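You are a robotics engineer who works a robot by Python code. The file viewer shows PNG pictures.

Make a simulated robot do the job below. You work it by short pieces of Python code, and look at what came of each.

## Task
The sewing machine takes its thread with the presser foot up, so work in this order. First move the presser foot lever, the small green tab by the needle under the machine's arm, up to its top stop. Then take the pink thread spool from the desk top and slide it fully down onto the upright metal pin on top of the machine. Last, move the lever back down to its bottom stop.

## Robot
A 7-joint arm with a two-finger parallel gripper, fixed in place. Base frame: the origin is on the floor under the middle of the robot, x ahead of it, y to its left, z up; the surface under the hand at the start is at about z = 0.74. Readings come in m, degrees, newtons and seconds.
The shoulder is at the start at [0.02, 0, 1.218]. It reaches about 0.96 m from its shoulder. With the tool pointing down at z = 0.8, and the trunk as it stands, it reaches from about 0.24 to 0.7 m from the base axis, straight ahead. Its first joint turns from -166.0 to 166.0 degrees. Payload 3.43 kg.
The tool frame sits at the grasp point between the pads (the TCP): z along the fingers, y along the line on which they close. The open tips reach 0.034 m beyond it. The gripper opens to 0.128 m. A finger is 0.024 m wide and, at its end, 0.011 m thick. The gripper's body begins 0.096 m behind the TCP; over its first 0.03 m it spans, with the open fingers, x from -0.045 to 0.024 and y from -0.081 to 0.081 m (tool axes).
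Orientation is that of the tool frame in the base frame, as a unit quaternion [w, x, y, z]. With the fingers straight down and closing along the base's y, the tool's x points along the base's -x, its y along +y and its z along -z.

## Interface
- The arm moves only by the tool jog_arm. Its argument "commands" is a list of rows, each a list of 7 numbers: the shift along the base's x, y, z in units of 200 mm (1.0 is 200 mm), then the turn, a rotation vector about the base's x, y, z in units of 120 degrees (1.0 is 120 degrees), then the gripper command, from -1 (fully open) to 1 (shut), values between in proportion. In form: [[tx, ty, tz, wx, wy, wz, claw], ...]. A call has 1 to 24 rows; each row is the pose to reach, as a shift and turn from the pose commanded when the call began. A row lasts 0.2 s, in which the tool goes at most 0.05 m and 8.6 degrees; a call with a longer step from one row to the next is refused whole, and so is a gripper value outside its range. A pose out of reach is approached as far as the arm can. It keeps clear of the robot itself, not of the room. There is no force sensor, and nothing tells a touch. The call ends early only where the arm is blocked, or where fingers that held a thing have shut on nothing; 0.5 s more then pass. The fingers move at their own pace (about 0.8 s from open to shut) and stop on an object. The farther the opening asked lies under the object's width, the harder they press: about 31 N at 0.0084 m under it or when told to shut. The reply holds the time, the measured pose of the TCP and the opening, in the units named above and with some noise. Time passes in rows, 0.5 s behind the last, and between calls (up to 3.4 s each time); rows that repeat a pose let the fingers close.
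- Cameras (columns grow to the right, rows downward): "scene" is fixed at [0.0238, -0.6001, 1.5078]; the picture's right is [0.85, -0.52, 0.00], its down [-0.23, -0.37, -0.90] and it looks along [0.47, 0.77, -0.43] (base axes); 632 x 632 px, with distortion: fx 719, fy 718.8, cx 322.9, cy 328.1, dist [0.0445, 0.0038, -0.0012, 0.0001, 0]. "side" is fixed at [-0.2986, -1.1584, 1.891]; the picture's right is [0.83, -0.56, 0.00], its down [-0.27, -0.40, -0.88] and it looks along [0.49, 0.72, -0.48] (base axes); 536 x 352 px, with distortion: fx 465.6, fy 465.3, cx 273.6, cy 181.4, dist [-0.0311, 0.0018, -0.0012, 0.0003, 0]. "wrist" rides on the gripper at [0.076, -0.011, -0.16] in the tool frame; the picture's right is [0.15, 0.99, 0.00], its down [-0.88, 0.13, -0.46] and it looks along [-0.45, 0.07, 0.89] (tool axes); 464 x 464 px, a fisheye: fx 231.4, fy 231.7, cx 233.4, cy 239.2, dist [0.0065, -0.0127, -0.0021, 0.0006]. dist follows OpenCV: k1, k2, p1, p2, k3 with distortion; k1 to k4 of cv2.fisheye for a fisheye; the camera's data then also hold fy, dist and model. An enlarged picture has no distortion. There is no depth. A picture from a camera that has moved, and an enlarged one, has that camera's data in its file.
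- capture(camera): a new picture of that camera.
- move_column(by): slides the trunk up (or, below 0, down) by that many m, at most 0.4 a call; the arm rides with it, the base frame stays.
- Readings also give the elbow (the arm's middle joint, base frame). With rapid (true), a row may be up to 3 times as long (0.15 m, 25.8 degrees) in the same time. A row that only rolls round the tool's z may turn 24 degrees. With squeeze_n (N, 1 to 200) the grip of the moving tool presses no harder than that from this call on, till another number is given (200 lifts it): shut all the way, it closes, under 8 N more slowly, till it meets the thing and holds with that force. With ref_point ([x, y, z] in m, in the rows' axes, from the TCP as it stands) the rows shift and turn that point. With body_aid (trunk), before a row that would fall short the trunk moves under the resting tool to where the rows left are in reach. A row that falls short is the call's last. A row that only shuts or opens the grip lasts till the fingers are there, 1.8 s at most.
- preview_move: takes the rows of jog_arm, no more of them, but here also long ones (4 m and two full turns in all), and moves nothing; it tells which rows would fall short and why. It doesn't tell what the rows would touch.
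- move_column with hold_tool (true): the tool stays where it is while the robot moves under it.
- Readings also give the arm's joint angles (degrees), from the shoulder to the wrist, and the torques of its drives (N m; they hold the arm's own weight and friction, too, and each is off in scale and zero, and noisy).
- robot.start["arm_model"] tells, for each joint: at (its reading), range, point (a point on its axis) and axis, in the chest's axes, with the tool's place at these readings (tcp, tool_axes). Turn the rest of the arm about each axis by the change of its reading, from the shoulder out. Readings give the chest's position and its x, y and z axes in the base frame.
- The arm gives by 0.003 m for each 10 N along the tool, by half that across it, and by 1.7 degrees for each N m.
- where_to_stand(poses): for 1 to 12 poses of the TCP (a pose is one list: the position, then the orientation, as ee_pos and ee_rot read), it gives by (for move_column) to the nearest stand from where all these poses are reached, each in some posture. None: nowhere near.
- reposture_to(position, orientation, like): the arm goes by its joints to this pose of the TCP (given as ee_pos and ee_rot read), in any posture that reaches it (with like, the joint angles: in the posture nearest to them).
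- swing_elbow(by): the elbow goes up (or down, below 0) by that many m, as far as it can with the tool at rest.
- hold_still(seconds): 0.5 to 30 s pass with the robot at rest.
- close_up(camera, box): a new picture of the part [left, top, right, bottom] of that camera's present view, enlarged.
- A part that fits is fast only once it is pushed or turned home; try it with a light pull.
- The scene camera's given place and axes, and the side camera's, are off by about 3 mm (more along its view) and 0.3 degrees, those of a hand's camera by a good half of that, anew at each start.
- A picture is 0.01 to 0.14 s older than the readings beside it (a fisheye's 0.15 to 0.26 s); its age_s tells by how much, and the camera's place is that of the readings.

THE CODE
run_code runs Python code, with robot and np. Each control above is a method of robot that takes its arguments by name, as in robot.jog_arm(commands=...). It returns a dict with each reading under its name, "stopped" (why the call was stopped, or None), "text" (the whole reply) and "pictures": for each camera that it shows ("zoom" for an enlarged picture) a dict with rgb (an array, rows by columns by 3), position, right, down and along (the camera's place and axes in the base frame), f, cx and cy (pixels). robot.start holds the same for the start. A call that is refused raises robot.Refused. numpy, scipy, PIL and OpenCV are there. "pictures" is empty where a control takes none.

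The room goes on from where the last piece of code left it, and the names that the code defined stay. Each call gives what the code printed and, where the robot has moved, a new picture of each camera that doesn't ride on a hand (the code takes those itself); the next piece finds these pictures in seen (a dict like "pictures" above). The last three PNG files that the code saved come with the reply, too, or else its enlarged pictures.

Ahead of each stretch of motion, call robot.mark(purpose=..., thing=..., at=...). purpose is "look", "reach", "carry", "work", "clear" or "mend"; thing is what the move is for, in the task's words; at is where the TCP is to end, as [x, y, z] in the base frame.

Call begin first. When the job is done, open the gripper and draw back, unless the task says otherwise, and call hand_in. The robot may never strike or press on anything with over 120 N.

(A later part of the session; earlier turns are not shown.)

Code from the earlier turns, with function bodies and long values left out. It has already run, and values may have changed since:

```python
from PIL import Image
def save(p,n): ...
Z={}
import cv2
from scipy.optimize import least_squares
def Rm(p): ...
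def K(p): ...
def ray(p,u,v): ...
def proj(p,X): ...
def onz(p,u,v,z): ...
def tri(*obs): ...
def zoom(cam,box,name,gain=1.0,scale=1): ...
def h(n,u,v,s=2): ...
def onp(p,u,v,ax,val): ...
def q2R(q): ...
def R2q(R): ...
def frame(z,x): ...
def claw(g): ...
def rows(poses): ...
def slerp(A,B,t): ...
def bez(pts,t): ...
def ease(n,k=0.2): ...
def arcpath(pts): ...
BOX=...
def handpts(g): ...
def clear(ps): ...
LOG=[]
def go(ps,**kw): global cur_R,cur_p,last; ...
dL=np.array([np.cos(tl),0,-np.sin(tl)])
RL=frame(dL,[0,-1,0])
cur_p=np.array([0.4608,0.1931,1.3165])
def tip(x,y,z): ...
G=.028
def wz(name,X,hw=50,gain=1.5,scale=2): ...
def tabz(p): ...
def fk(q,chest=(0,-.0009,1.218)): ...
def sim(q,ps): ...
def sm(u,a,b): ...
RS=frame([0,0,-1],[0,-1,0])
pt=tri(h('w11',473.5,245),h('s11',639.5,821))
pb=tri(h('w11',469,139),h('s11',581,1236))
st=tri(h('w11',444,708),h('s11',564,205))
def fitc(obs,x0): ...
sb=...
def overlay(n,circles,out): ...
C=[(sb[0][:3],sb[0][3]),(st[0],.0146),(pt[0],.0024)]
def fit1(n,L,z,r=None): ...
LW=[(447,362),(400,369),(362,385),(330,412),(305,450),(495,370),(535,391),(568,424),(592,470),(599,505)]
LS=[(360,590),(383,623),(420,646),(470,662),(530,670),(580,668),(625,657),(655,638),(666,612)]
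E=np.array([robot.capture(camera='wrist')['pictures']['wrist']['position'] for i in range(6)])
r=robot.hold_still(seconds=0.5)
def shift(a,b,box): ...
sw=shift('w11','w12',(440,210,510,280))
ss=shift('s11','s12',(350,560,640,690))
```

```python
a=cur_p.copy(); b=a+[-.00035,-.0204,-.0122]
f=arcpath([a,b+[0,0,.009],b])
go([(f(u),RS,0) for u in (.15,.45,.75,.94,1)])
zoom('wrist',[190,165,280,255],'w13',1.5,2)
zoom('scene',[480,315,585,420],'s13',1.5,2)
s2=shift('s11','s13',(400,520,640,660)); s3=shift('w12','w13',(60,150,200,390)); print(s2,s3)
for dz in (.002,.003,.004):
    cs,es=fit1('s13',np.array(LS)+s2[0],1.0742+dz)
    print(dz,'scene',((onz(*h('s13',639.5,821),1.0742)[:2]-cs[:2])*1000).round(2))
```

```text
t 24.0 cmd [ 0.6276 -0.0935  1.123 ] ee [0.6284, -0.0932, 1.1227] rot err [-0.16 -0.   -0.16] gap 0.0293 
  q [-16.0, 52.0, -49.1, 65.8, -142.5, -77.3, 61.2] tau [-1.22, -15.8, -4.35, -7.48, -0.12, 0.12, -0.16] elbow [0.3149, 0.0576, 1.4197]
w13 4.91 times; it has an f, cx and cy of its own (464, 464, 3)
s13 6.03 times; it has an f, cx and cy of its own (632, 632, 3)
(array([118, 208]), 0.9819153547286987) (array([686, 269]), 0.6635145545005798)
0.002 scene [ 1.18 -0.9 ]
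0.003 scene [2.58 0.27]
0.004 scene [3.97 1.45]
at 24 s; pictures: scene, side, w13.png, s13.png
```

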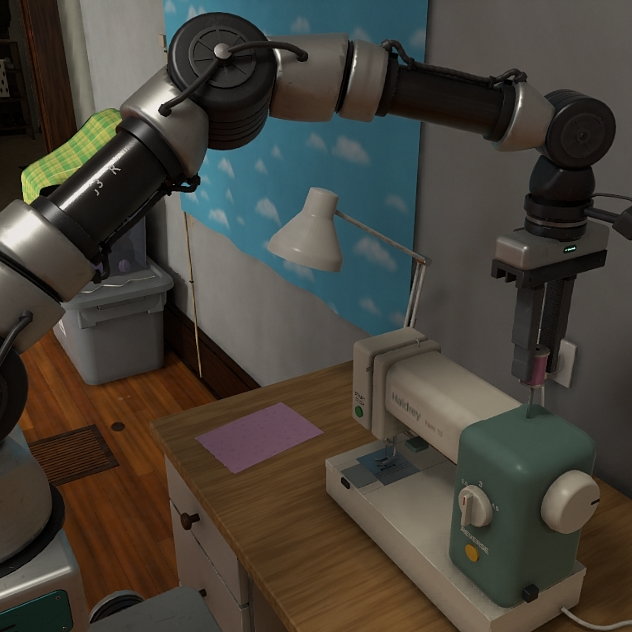

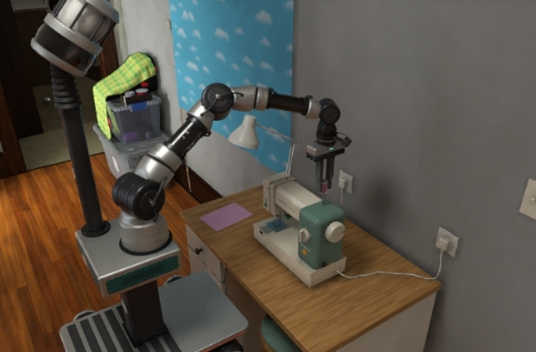

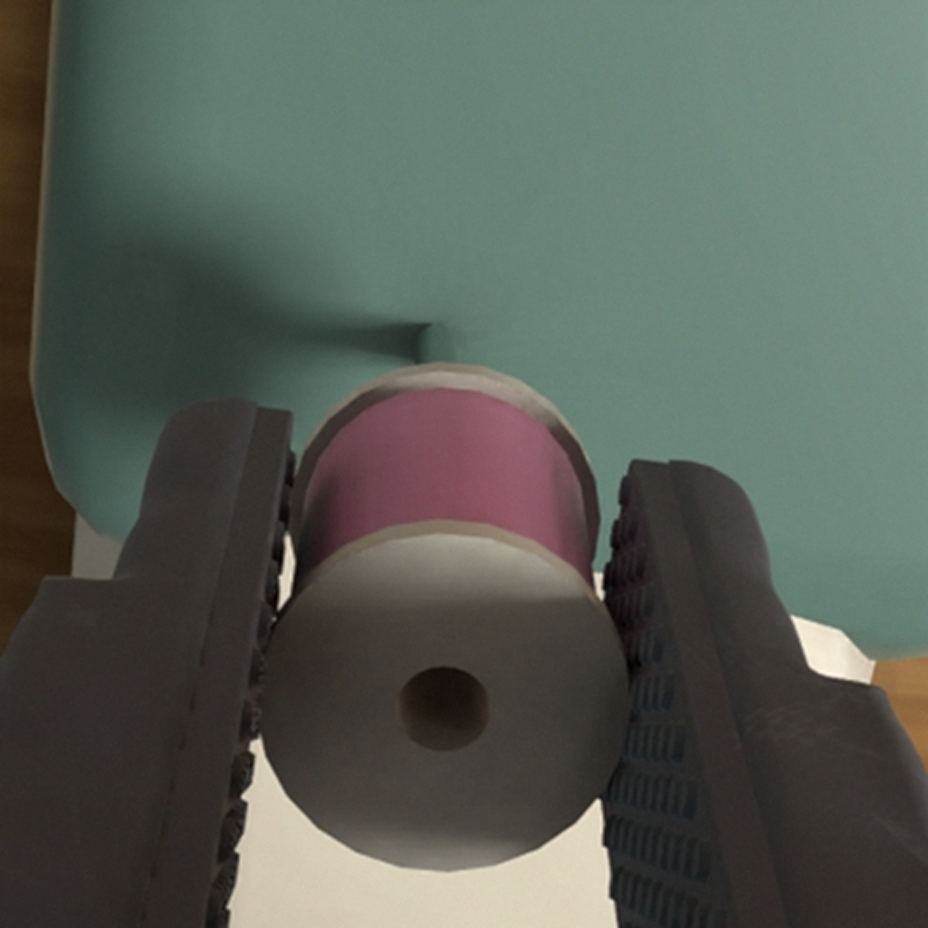

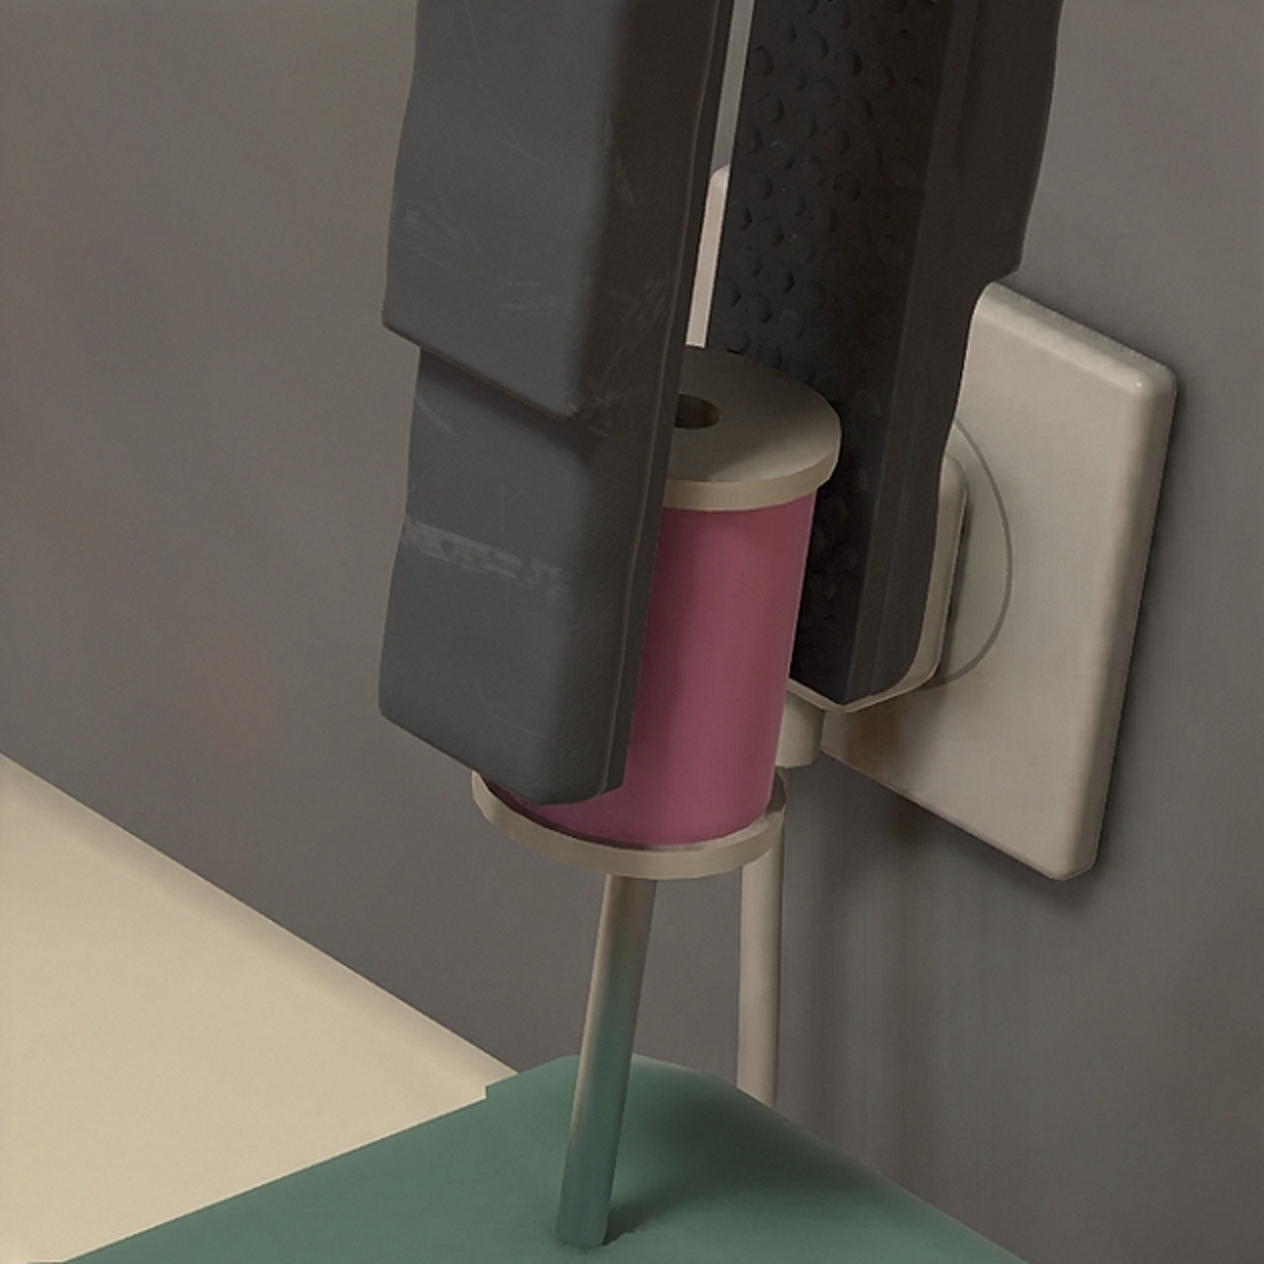

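```python
def offw(n,uv,dz):
    cz=Z[n]['position'][2]; zb=cz-.2058
    cw,_=fit1(n,LW,zb); return ((onz(*h(n,*uv),zb-dz-.0487)[:2]-cw[:2])*1000).round(2)
print('w12 base',offw('w12',(474,157),.0152),'w13 base',offw('w13',(435,343),.0025))
print('shadow corner',offw('w12',(467,137),.0152),offw('w13',(430,323),.0025))
print('arm corner',offw('w12',(902,490),.0152),offw('w13',(875,661),.0025))
LS13=[(473,797),(496,828),(535,852),(585,869),(645,878),(700,876),(745,864),(775,842),(784,820)]
for dz in (.001,.0015,.002,.003):
    cs,es=fit1('s13',LS13,1.0742+dz); print(dz,'scene',((onz(*h('s13',639.5,821),1.0742)[:2]-cs[:2])*1000).round(2),cs[2],es)
print(fk(LOG[-1]['joint angles'])[0]-fk(LOG[-2]['joint angles'])[0],LOG[-1]['chest position'],LOG[-2]['chest position'])
A=np.array(Image.open('w13.png'))[290:390,385:485];B=np.array(Image.open('w12.png'))[104:204,424:524]
Image.fromarray(cv2.resize(np.hstack([A,B]),None,fx=6,fy=6,interpolation=cv2.INTER_CUBIC)).save('o1.png')
```

```text
w12 base [  9973.17 144179.97] w13 base [ 1.38 -1.24]
shadow corner [  9974.32 144177.81] [ 2.28 -3.49]
arm corner [  9913.96 144212.93] [-58.23  30.98]
0.001 scene [-0.28 -2.35] 0.015053651473329361 0.16045161531955293
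0.0015 scene [ 0.42 -1.76] 0.0150362524111838 0.16026617642915866
0.002 scene [ 1.11 -1.17] 0.015018853356171334 0.16008072876026389
0.003 scene [2.51 0.  ] 0.014984055287900035 0.1597098189095071
[-0.00159104 -0.0187037  -0.01374765] [0.0002, 0.0, 1.2183] [0.0002, 0.0, 1.2183]
at 24 s; pictures: o1.png
```

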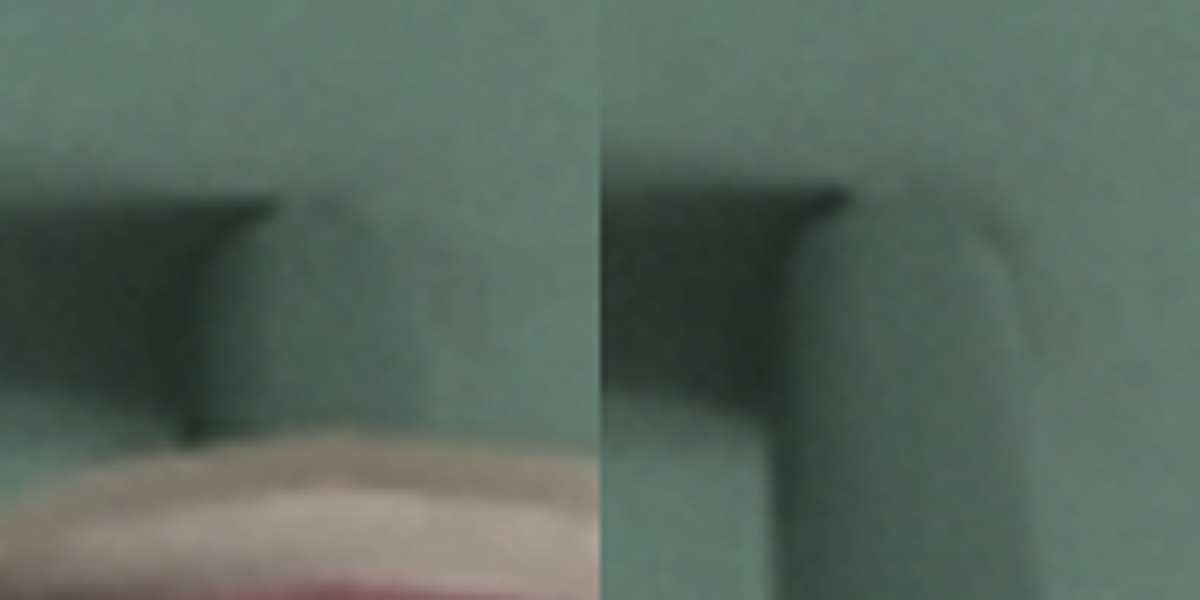

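```python
a=cur_p+[.0012,-.0012,0]
go([(a,RS,0),(a+[0,0,-.001],RS,0),(a+[0,0,-.003],RS,0),(a+[0,0,-.0055],RS,0),(a+[0,0,-.008],RS,0)])
zoom('wrist',[190,165,280,255],'w14',1.5,2)
zoom('scene',[480,315,585,420],'s14',1.5,2)
s2=shift('s13','s14',(520,720,760,865)); print(s2)
for dz in (-.007,-.006,-.005):
    cs,es=fit1('s14',np.array(LS13)+s2[0],1.0742+dz); print(dz,'scene',((onz(*h('s13',639.5,821),1.0742)[:2]-cs[:2])*1000).round(2))
```

```text
t 25.4 cmd [ 0.6288 -0.0947  1.115 ] ee [0.6296, -0.0964, 1.1154] rot err [-0.08 -0.08 -0.16] gap 0.0293 
  q [-15.8, 52.4, -49.0, 66.4, -142.1, -76.4, 60.6] tau [-1.09, -15.81, -4.81, -7.92, -0.28, 0.17, -0.19] elbow [0.3167, 0.0549, 1.4174]
w14 4.91 times; it has an f, cx and cy of its own (464, 464, 3)
s14 6.03 times; it has an f, cx and cy of its own (632, 632, 3)
(array([ 7, 78]), 0.9830959439277649)
-0.007 scene [-0.68 -0.49]
-0.006 scene [0.69 0.66]
-0.005 scene [2.06 1.81]
at 25 s; pictures: scene, side, w14.png, s14.png
```

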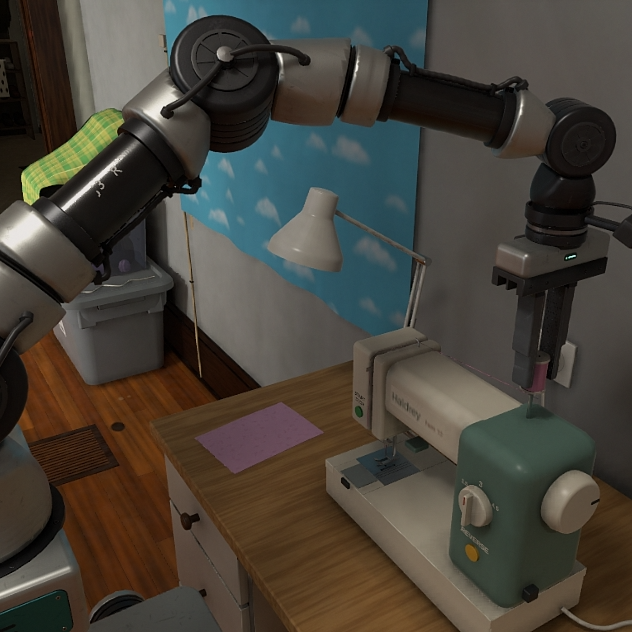

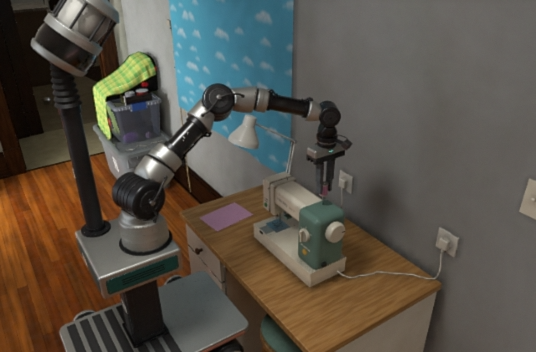

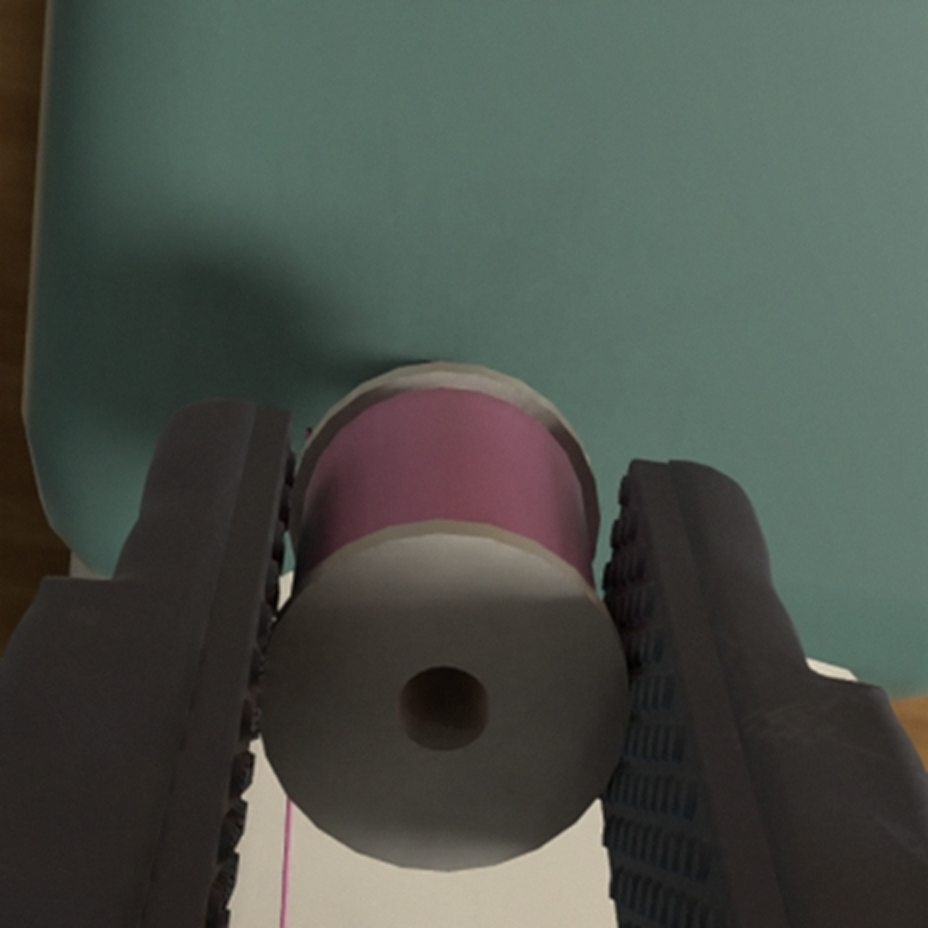

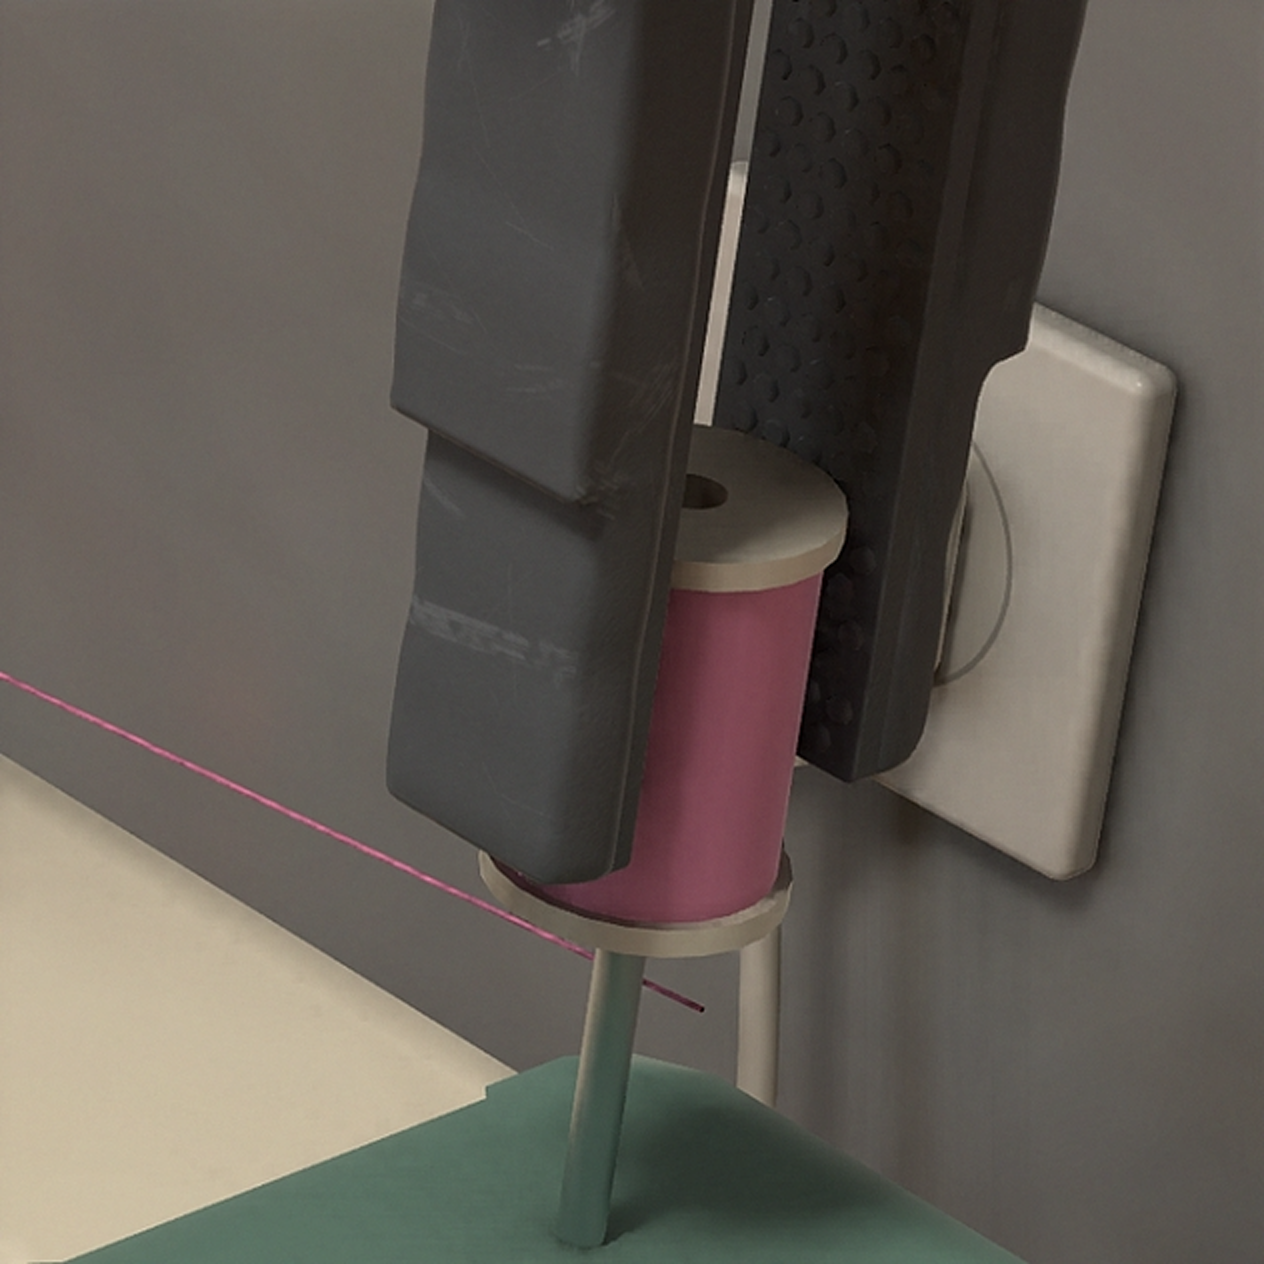

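```python
a=cur_p.copy(); b=a+[0,0,-.0434]
go([(a+(b-a)*u,RS,0) for u in ease(9,.35)])
zoom('wrist',[190,165,280,255],'w15',1.5,2)
zoom('scene',[480,335,585,440],'s15',1.5,2)
```

```text
t 27.6 cmd [ 0.6288 -0.0947  1.0716] ee [0.6285, -0.0947, 1.0715] rot err [-0.16 -0.   -0.16] gap 0.0293 
  q [-16.1, 55.0, -47.9, 69.2, -140.3, -71.8, 59.4] tau [-1.46, -16.16, -4.61, -7.35, -0.03, 0.14, -0.19] elbow [0.3267, 0.0602, 1.4048]
w15 4.91 times; it has an f, cx and cy of its own (464, 464, 3)
s15 6.03 times; it has an f, cx and cy of its own (632, 632, 3)
at 28 s; pictures: scene, side, w15.png, s15.png
```

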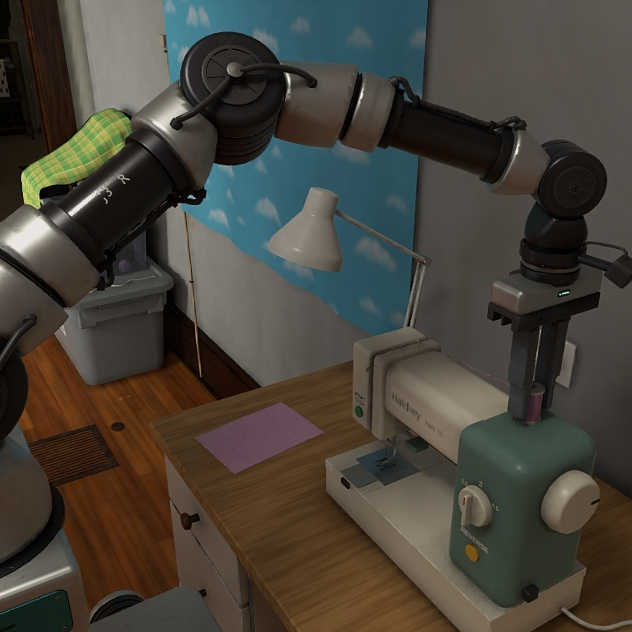

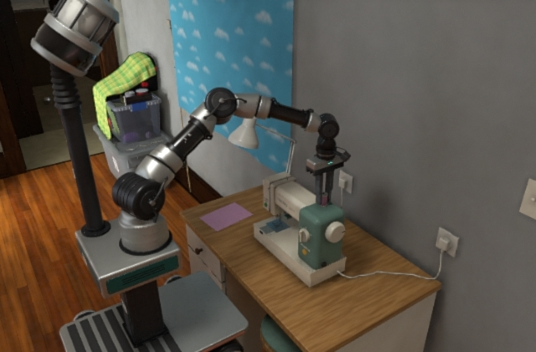

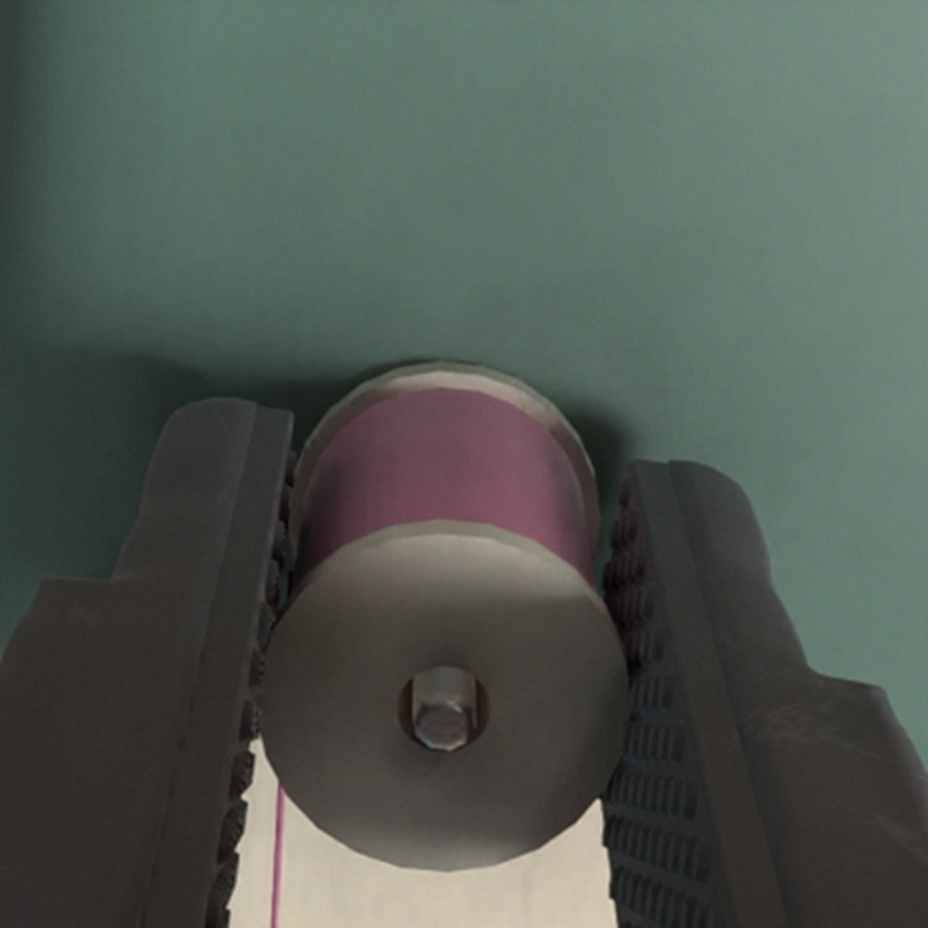

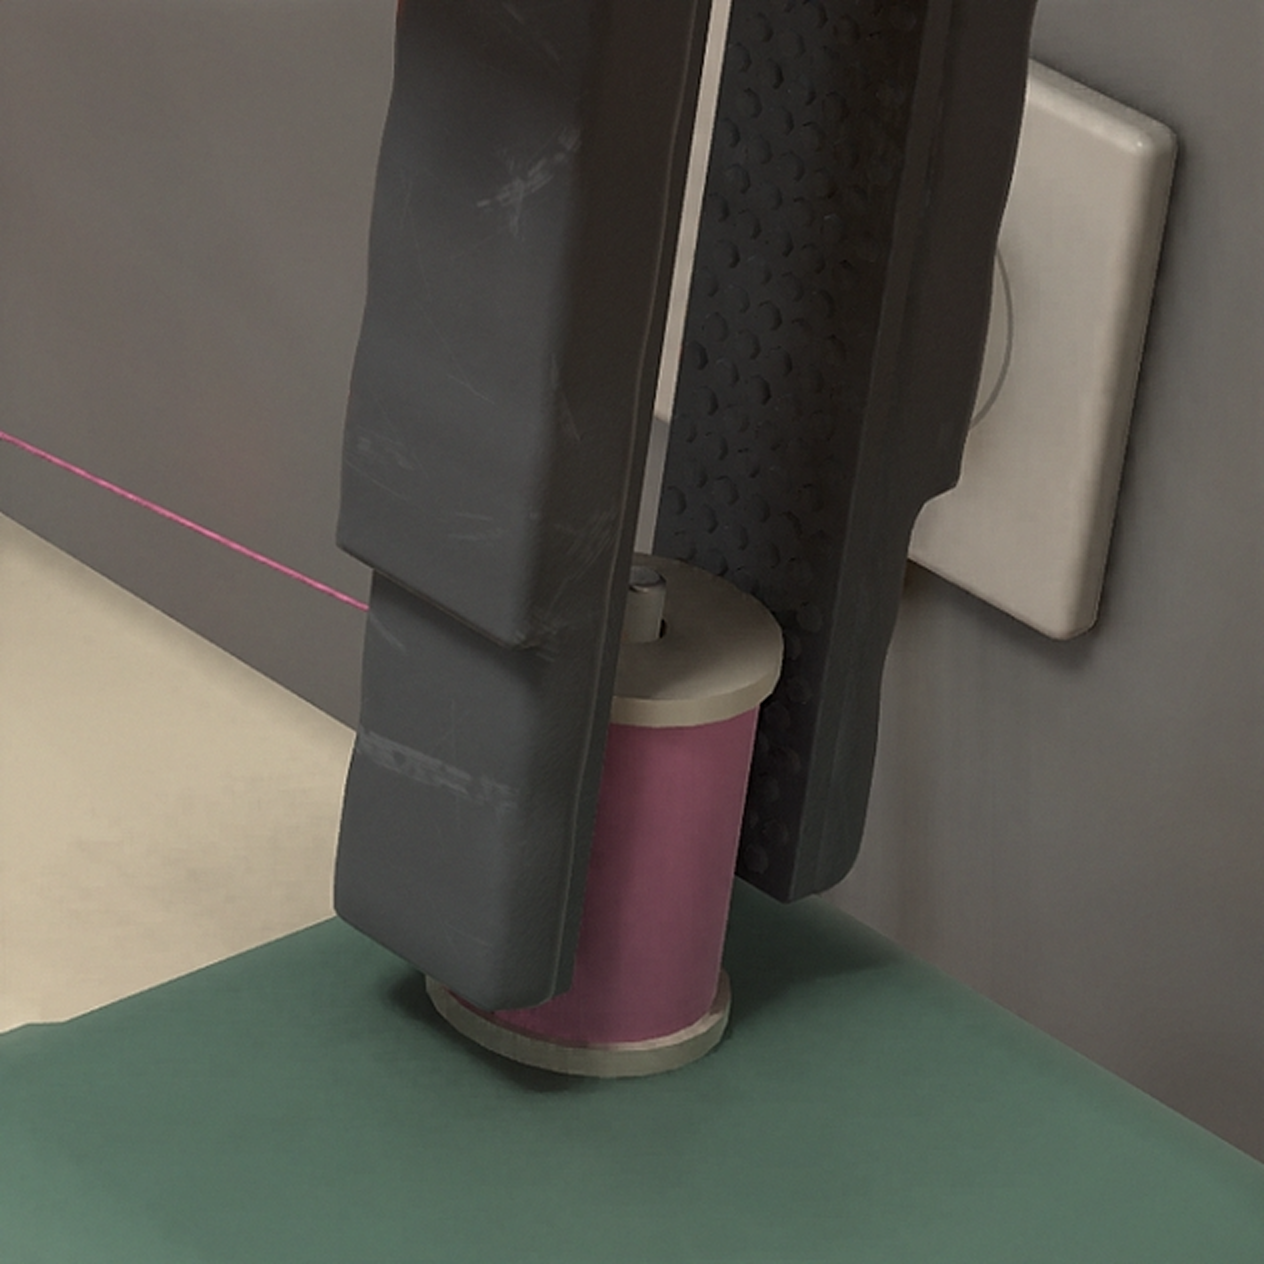

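```python
L15=[(426,995),(446,1025),(484,1050),(535,1068),(597,1077),(650,1074),(695,1060),(722,1040),(731,1015)]
for dz in (0,.001,.002):
    cs,es=fit1('s15',L15,1.0255+dz); print(dz,((onz(*h('s11',581,1236),1.0255)[:2]-cs[:2])*1000).round(2),cs[2],es)
print(tabz(zoom('scene',[375,415,445,485],'s8',1.8,scale=1)))
BOX['spool']=([.613,-.109,1.025],[.644,-.079,1.072])
a=cur_p.copy(); up2=a+[0,0,.055]
in0=tip(.611,.083,.889); pre2=in0-dL*.075
ps1=[(a,RS,.05)]+[(a+(up2-a)*u,RS,.05) for u in (.1,.33,.65,1)]
f=arcpath([up2,up2+[-.01,0,.05],[.46,-.03,1.16],[.43,.083,1.0],pre2-dL*.06,pre2])
n=19; tt=(np.arange(n)+.5)/n; v=np.minimum(1,(1-tt)/.2+.15); U=np.cumsum(v)/v.sum()
ps2=[(f(u),slerp(RS,RL,sm(u,.12,.98)),.05+(G-.05)*sm(u,.3,.7)) for u in U]
ps=ps1+ps2; clear(ps); clear(ps2); print(robot.preview_move(commands=rows(ps))['text']); print(sim(last['joint angles'],ps)[::2])
for p,R,g in ps: print(p.round(3),end=' ')
```

```text
0 [ 0.49 -0.61] 0.015302730012707641 0.2685387924300387
0.001 [1.74 0.44] 0.015271001359557838 0.26798200566231084
0.002 [2.99 1.49] 0.015239272671241685 0.26742521513492373
s8 9.04 times; it has an f, cx and cy of its own (632, 632, 3)
[317, 311, 305]
clear {'bed': (0.062, 23), 'head': (0.013, 23), 'arm': (0.025, 0), 'pillar': (0.011, 0), 'dial': (0.08, 0), 'needle': (0.055, 23), 'pin': (0.021, 0), 'desk': (0.103, 23), 'spool': (0.009, 0)} max step 0.024 5.3
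clear {'bed': (0.062, 18), 'head': (0.013, 18), 'arm': (0.026, 18), 'pillar': (0.059, 6), 'dial': (0.101, 8), 'needle': (0.055, 18), 'pin': (0.035, 0), 'desk': (0.103, 18), 'spool': (0.037, 0)} max step 0.073 5.3
would fall short: row 16, 17, 18, 19, 20, 21, 22, 23 (row 16: joint 4 at its end (1 is at the shoulder); short by 0.006 m and 1.0 degrees; another posture of the arm reaches the last pose; with body_aid the robot looks for a place from which the rows are in reach)
[[ -16.   55.  -48.   69. -140.  -72.   59.]
 [ -16.   54.  -48.   68. -141.  -74.   60.]
 [ -16.   52.  -50.   65. -142.  -78.   61.]
 [ -22.   45.  -52.   75. -145.  -76.   60.]
 [ -34.   34.  -55.   98. -144.  -56.   57.]
 [ -43.   23.  -55.  117. -140.  -35.   53.]
 [ -35.   14.  -38.  132. -120.  -10.   33.]
 [  34.   20.   42.  144. -147.   26.   55.]
 [  30.   37.   42.  147. -158.   58.   62.]
 [  18.   56.   32.  147. -164.   86.   66.]
 [  -7.   67.   11.  139. -164.  101.   86.]
 [ -13.   74.    5.  131. -164.  105.   92.]]
[ 0.629 -0.095  1.072] [ 0.629 -0.095  1.077] [ 0.629 -0.095  1.09 ] [ 0.629 -0.095  1.107] [ 0.629 -0.095  1.127] [ 0.614 -0.09   1.143] [ 0.593 -0.079  1.147] [ 0.573 -0.068  1.145] [ 0.554 -0.055  1.138] [ 0.536 -0.042  1.129] [ 0.52  -0.029  1.117] [ 0.506 -0.015  1.103] [ 0.493 -0.002  1.088] [0.483 0.011 1.071] [0.473 0.023 1.053] [0.466 0.035 1.034] [0.461 0.047 1.014] [0.458 0.057 0.993] [0.458 0.067 0.971] [0.462 0.075 0.949] [0.472 0.081 0.928] [0.485 0.083 0.915] [0.497 0.083 0.909] [0.504 0.083 0.908]
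at 28 s; pictures: scene, side, s8.png
```

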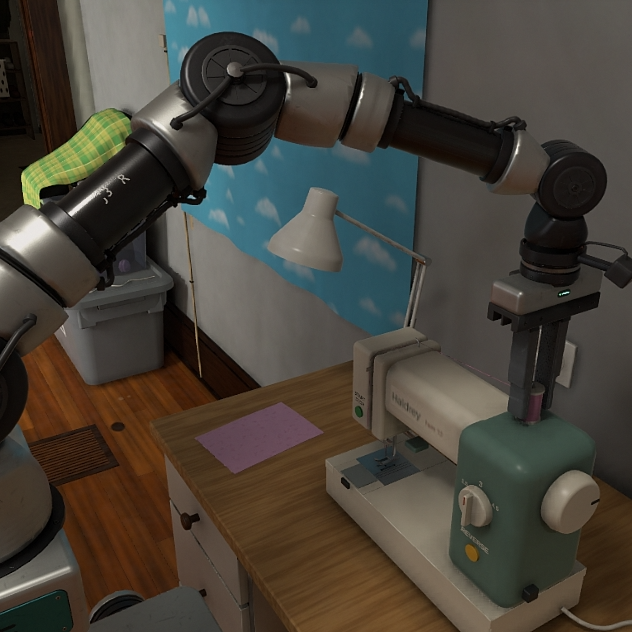

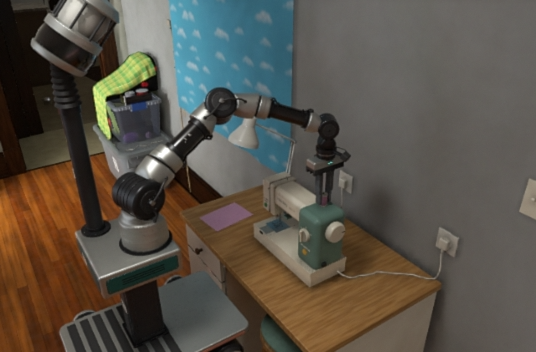

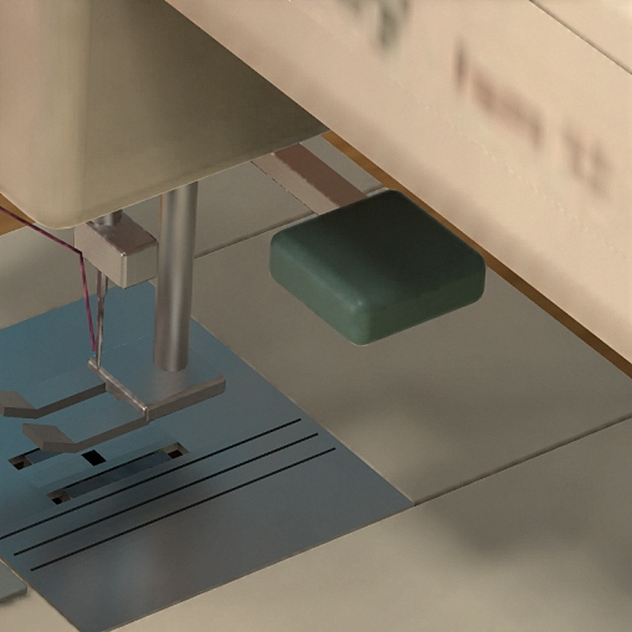

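```python
def minclear(ps,names):
    m=1
    for p,R,g in ps:
        X=R.apply(handpts(g))+p
        for n in names:
            lo,hi=BOX[n]; m=min(m,np.linalg.norm(np.maximum(0,np.maximum(np.array(lo)-X,X-np.array(hi))),axis=1).min())
    return round(m,3)
def mk(x1,y1,x2,y2,u0,pw):
    f=arcpath([up2,up2+[-.01,0,.04],[x1,y1,1.15],[x2,y2,.98],pre2-dL*.05,pre2])
    return ps1+[(f(u),slerp(RS,RL,sm(u,u0,1)**pw),.05+(G-.05)*sm(u,.3,.7)) for u in U]
cands=[]
for c in [(.48,0,.46,.083,.4,1),(.48,.05,.46,.11,.4,1),(.48,.08,.46,.14,.4,1),(.48,.05,.46,.11,.3,1.2),(.5,.1,.47,.17,.35,1),(.5,.05,.48,.09,.42,1)]:
    ps=mk(*c); Q=sim(last['joint angles'],ps)
    t=robot.preview_move(commands=rows(ps))['text']
    print(c,minclear(ps[5:-4],['head','arm','pillar','dial','bed']),t[:110],np.abs(np.diff(Q,axis=0)).sum(0),Q[:,3].max(),Q[-1])
```

```text
(0.48, 0, 0.46, 0.083, 0.4, 1) 0.026 every row is in reach [130.  88. 125. 101.  82. 188.  97.] 146.0 [ -14.   73.    5.  130. -164.  104.   92.]
(0.48, 0.05, 0.46, 0.11, 0.4, 1) 0.027 every row is in reach [120.  90. 115.  99.  84. 188.  93.] 145.0 [ -14.   73.    5.  130. -164.  104.   92.]
(0.48, 0.08, 0.46, 0.14, 0.4, 1) 0.024 every row is in reach [106.  88.  99.  97.  80. 188.  83.] 144.0 [ -14.   73.    5.  130. -164.  104.   92.]
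(0.48, 0.05, 0.46, 0.11, 0.3, 1.2) 0.027 every row is in reach [116.  90. 111.  99.  70. 188.  79.] 145.0 [ -14.   73.    5.  130. -164.  104.   92.]
(0.5, 0.1, 0.47, 0.17, 0.35, 1) 0.006 every row is in reach [ 90.  88.  85.  95.  64. 188.  67.] 143.0 [ -14.   73.    5.  130. -164.  104.   92.]
(0.5, 0.05, 0.48, 0.09, 0.42, 1) 0.016 every row is in reach [118.  84. 111.  97.  88. 188.  95.] 144.0 [ -14.   73.    5.  130. -164.  104.   92.]
at 28 s; pictures: scene, side
```

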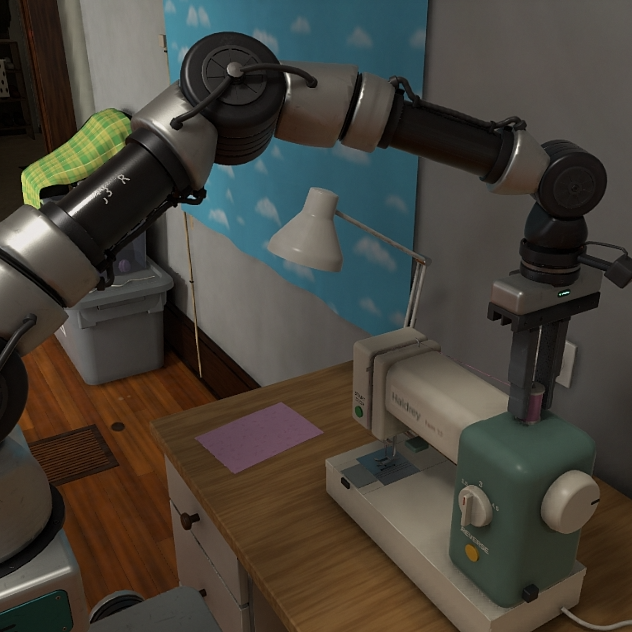

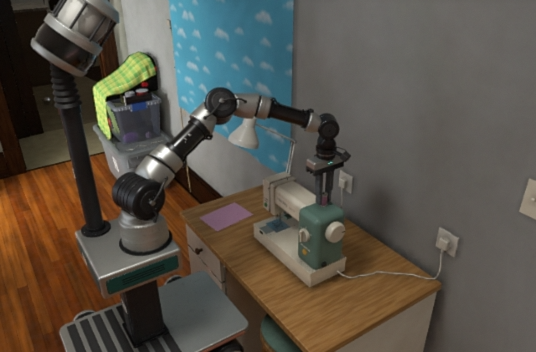

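```python
robot.mark(purpose='clear',thing='pink thread spool',at=list(up2))
go(ps1,squeeze_n=200)
zoom('scene',[480,335,585,440],'s16',1.5,2)
n=22; U=ease(n,.18)
f=arcpath([up2,up2+[-.03,.005,.03],[.48,.05,1.15],[.46,.11,.98],pre2-dL*.05,pre2])
ps=[(f(u),slerp(RS,RL,sm(u,.3,1)**1.2),.05+(G-.05)*sm(u,.3,.7)) for u in U]
clear(ps); print(robot.preview_move(commands=rows(ps+[(in0,RL,G),(tip(.611,.083,.862),RL,G)]))['text'])
```

```text
t 29.3 cmd [ 0.6288 -0.0947  1.1266] ee [0.6278, -0.0952, 1.1257] rot err [-0.08 -0.08 -0.16] gap 0.0501 
  q [-16.0, 52.0, -49.9, 65.4, -142.0, -78.0, 60.8] tau [-0.45, -14.98, -4.12, -8.29, -0.21, -0.05, -0.15] elbow [0.3139, 0.0535, 1.4218]
s16 6.03 times; it has an f, cx and cy of its own (632, 632, 3)
clear {'bed': (0.062, 21), 'head': (0.013, 21), 'arm': (0.026, 21), 'pillar': (0.064, 7), 'dial': (0.119, 9), 'needle': (0.055, 21), 'pin': (0.027, 1), 'desk': (0.103, 21), 'spool': (0.024, 0)} max step 0.021 6.9
every row is in reach
at 29 s; pictures: scene, side, s16.png
```

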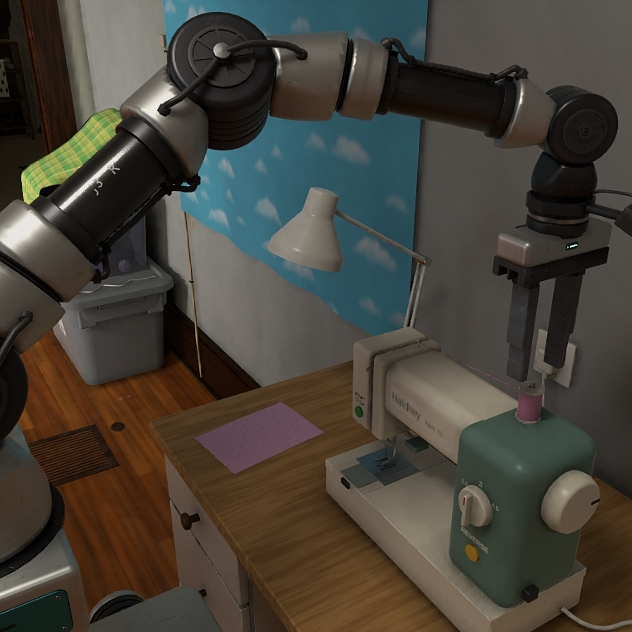

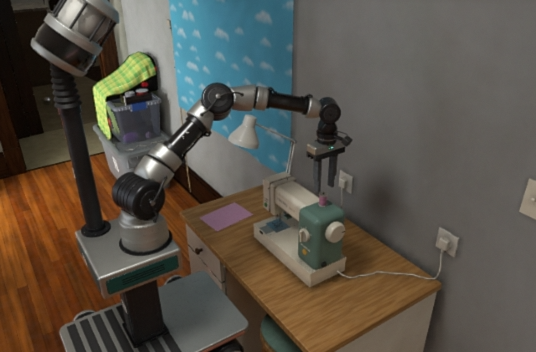

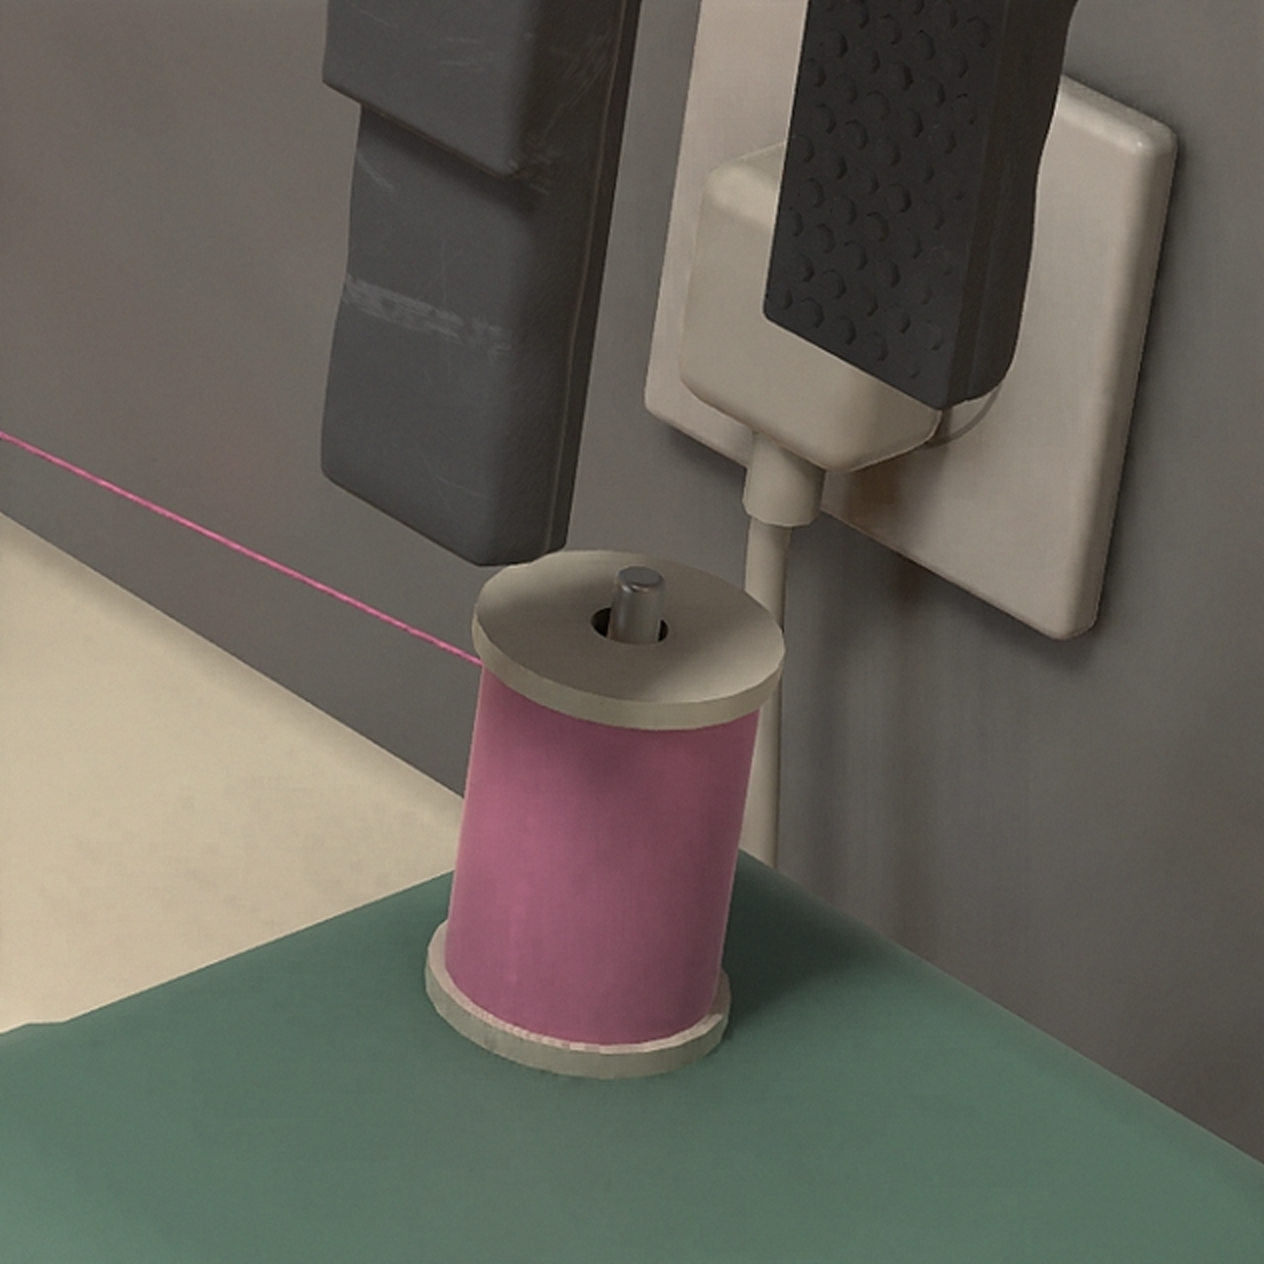

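```python
robot.mark(purpose='reach',thing='presser foot lever',at=list(in0))
go(ps)
zoom('wrist',[160,140,310,290],'w17',1.5,2)
print(tabz(zoom('scene',[375,415,445,485],'s17',1.8,scale=1)))
print(robot.preview_move(commands=rows([((cur_p+in0)/2,RL,G),(in0,RL,G),(tip(.611,.083,.862),RL,G)]))['text'])
```

```text
t 35.2 cmd [0.5037 0.083  0.9079] ee [0.5034, 0.0823, 0.9055] rot err [ 0.34  0.21 -0.03] gap 0.0272 
  q [-20.6, 73.5, -1.1, 129.6, -159.9, 101.4, 99.1] tau [-1.36, -12.63, -0.4, 0.39, 0.24, 1.06, -0.1] elbow [0.353, 0.1253, 1.2864]
w17 2.79 times; it has an f, cx and cy of its own (464, 464, 3)
s17 9.04 times; it has an f, cx and cy of its own (632, 632, 3)
[317, 311, 306]
every row is in reach
at 35 s; pictures: scene, side, w17.png, s17.png
```

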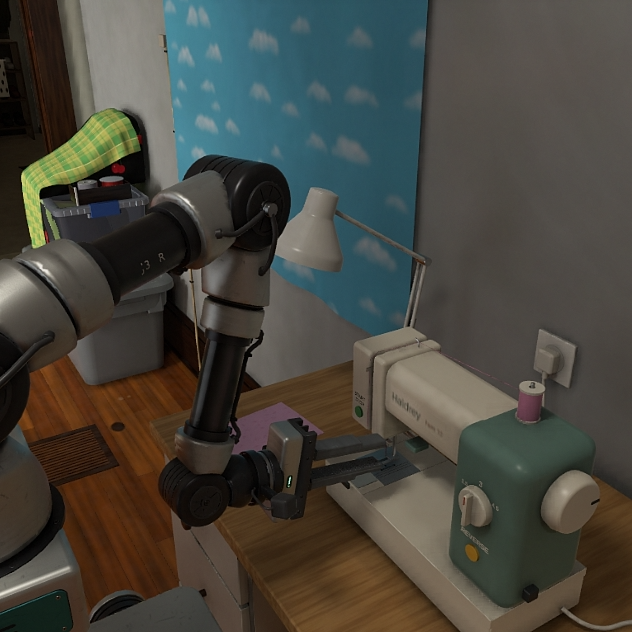

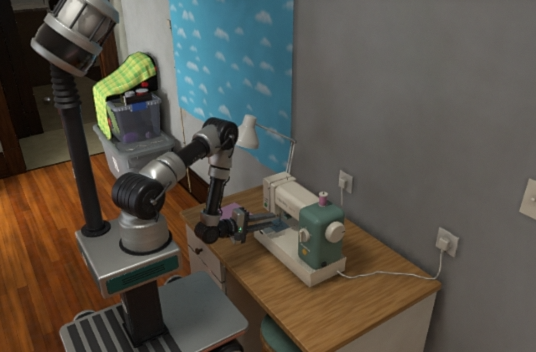

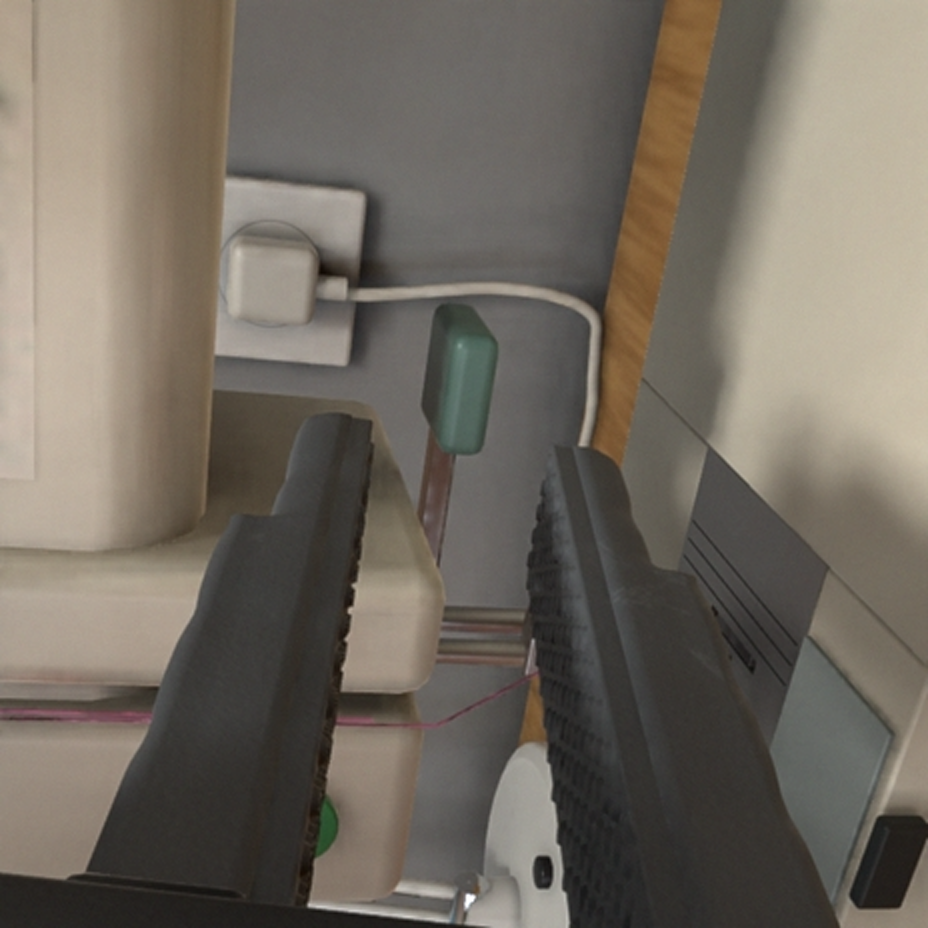

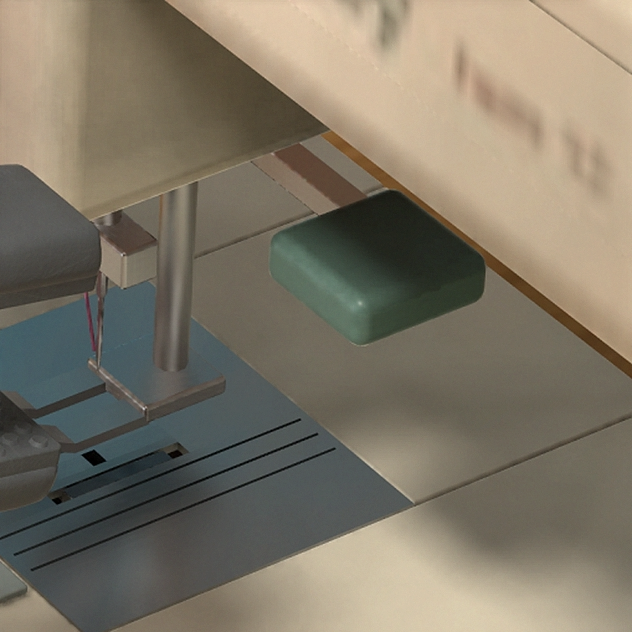

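```python
p0=cur_p.copy(); a=tip(.611,.083,.887)
go([(p0+(a-p0)*u,RL,G) for u in ease(6,.3)])
b=tip(.611,.083,.8635)
robot.mark(purpose='work',thing='presser foot lever',at=list(b))
go([(a+(b-a)*u,RL,G) for u in (.15,.35,.53,.69,.83,.94,1)])
zoom('wrist',[170,175,320,325],'w18',1.5,2)
zoom('scene',[375,415,445,485],'s18',1.8,scale=1)
print(tabz(Z['s18']),'start',tabz(Z['s5']))
```

```text
t 36.9 cmd [0.5775 0.083  0.8929] ee [0.5775, 0.0829, 0.8921] rot err [ 0.28  0.15 -0.08] gap 0.0272 
  q [-28.2, 74.6, -11.7, 118.1, -158.0, 86.7, 105.5] tau [-0.77, -14.08, -2.11, -1.14, 0.25, 0.99, -0.17] elbow [0.337, 0.1616, 1.2777]
t 38.5 cmd [0.5775 0.083  0.8694] ee [0.5777, 0.0819, 0.8726] rot err [ 0.18 -0.31  0.04] gap 0.0281 
  q [-27.7, 78.3, -11.2, 114.8, -157.4, 87.7, 105.4] tau [-0.55, -11.07, -0.37, 0.31, -0.19, -0.31, -0.14] elbow [0.3403, 0.1605, 1.2565]
w18 2.83 times; it has an f, cx and cy of its own (464, 464, 3)
s18 9.04 times; it has an f, cx and cy of its own (632, 632, 3)
[370, 364, 358] start [370, 364, 358]
at 38 s; pictures: scene, side, w18.png, s18.png
```

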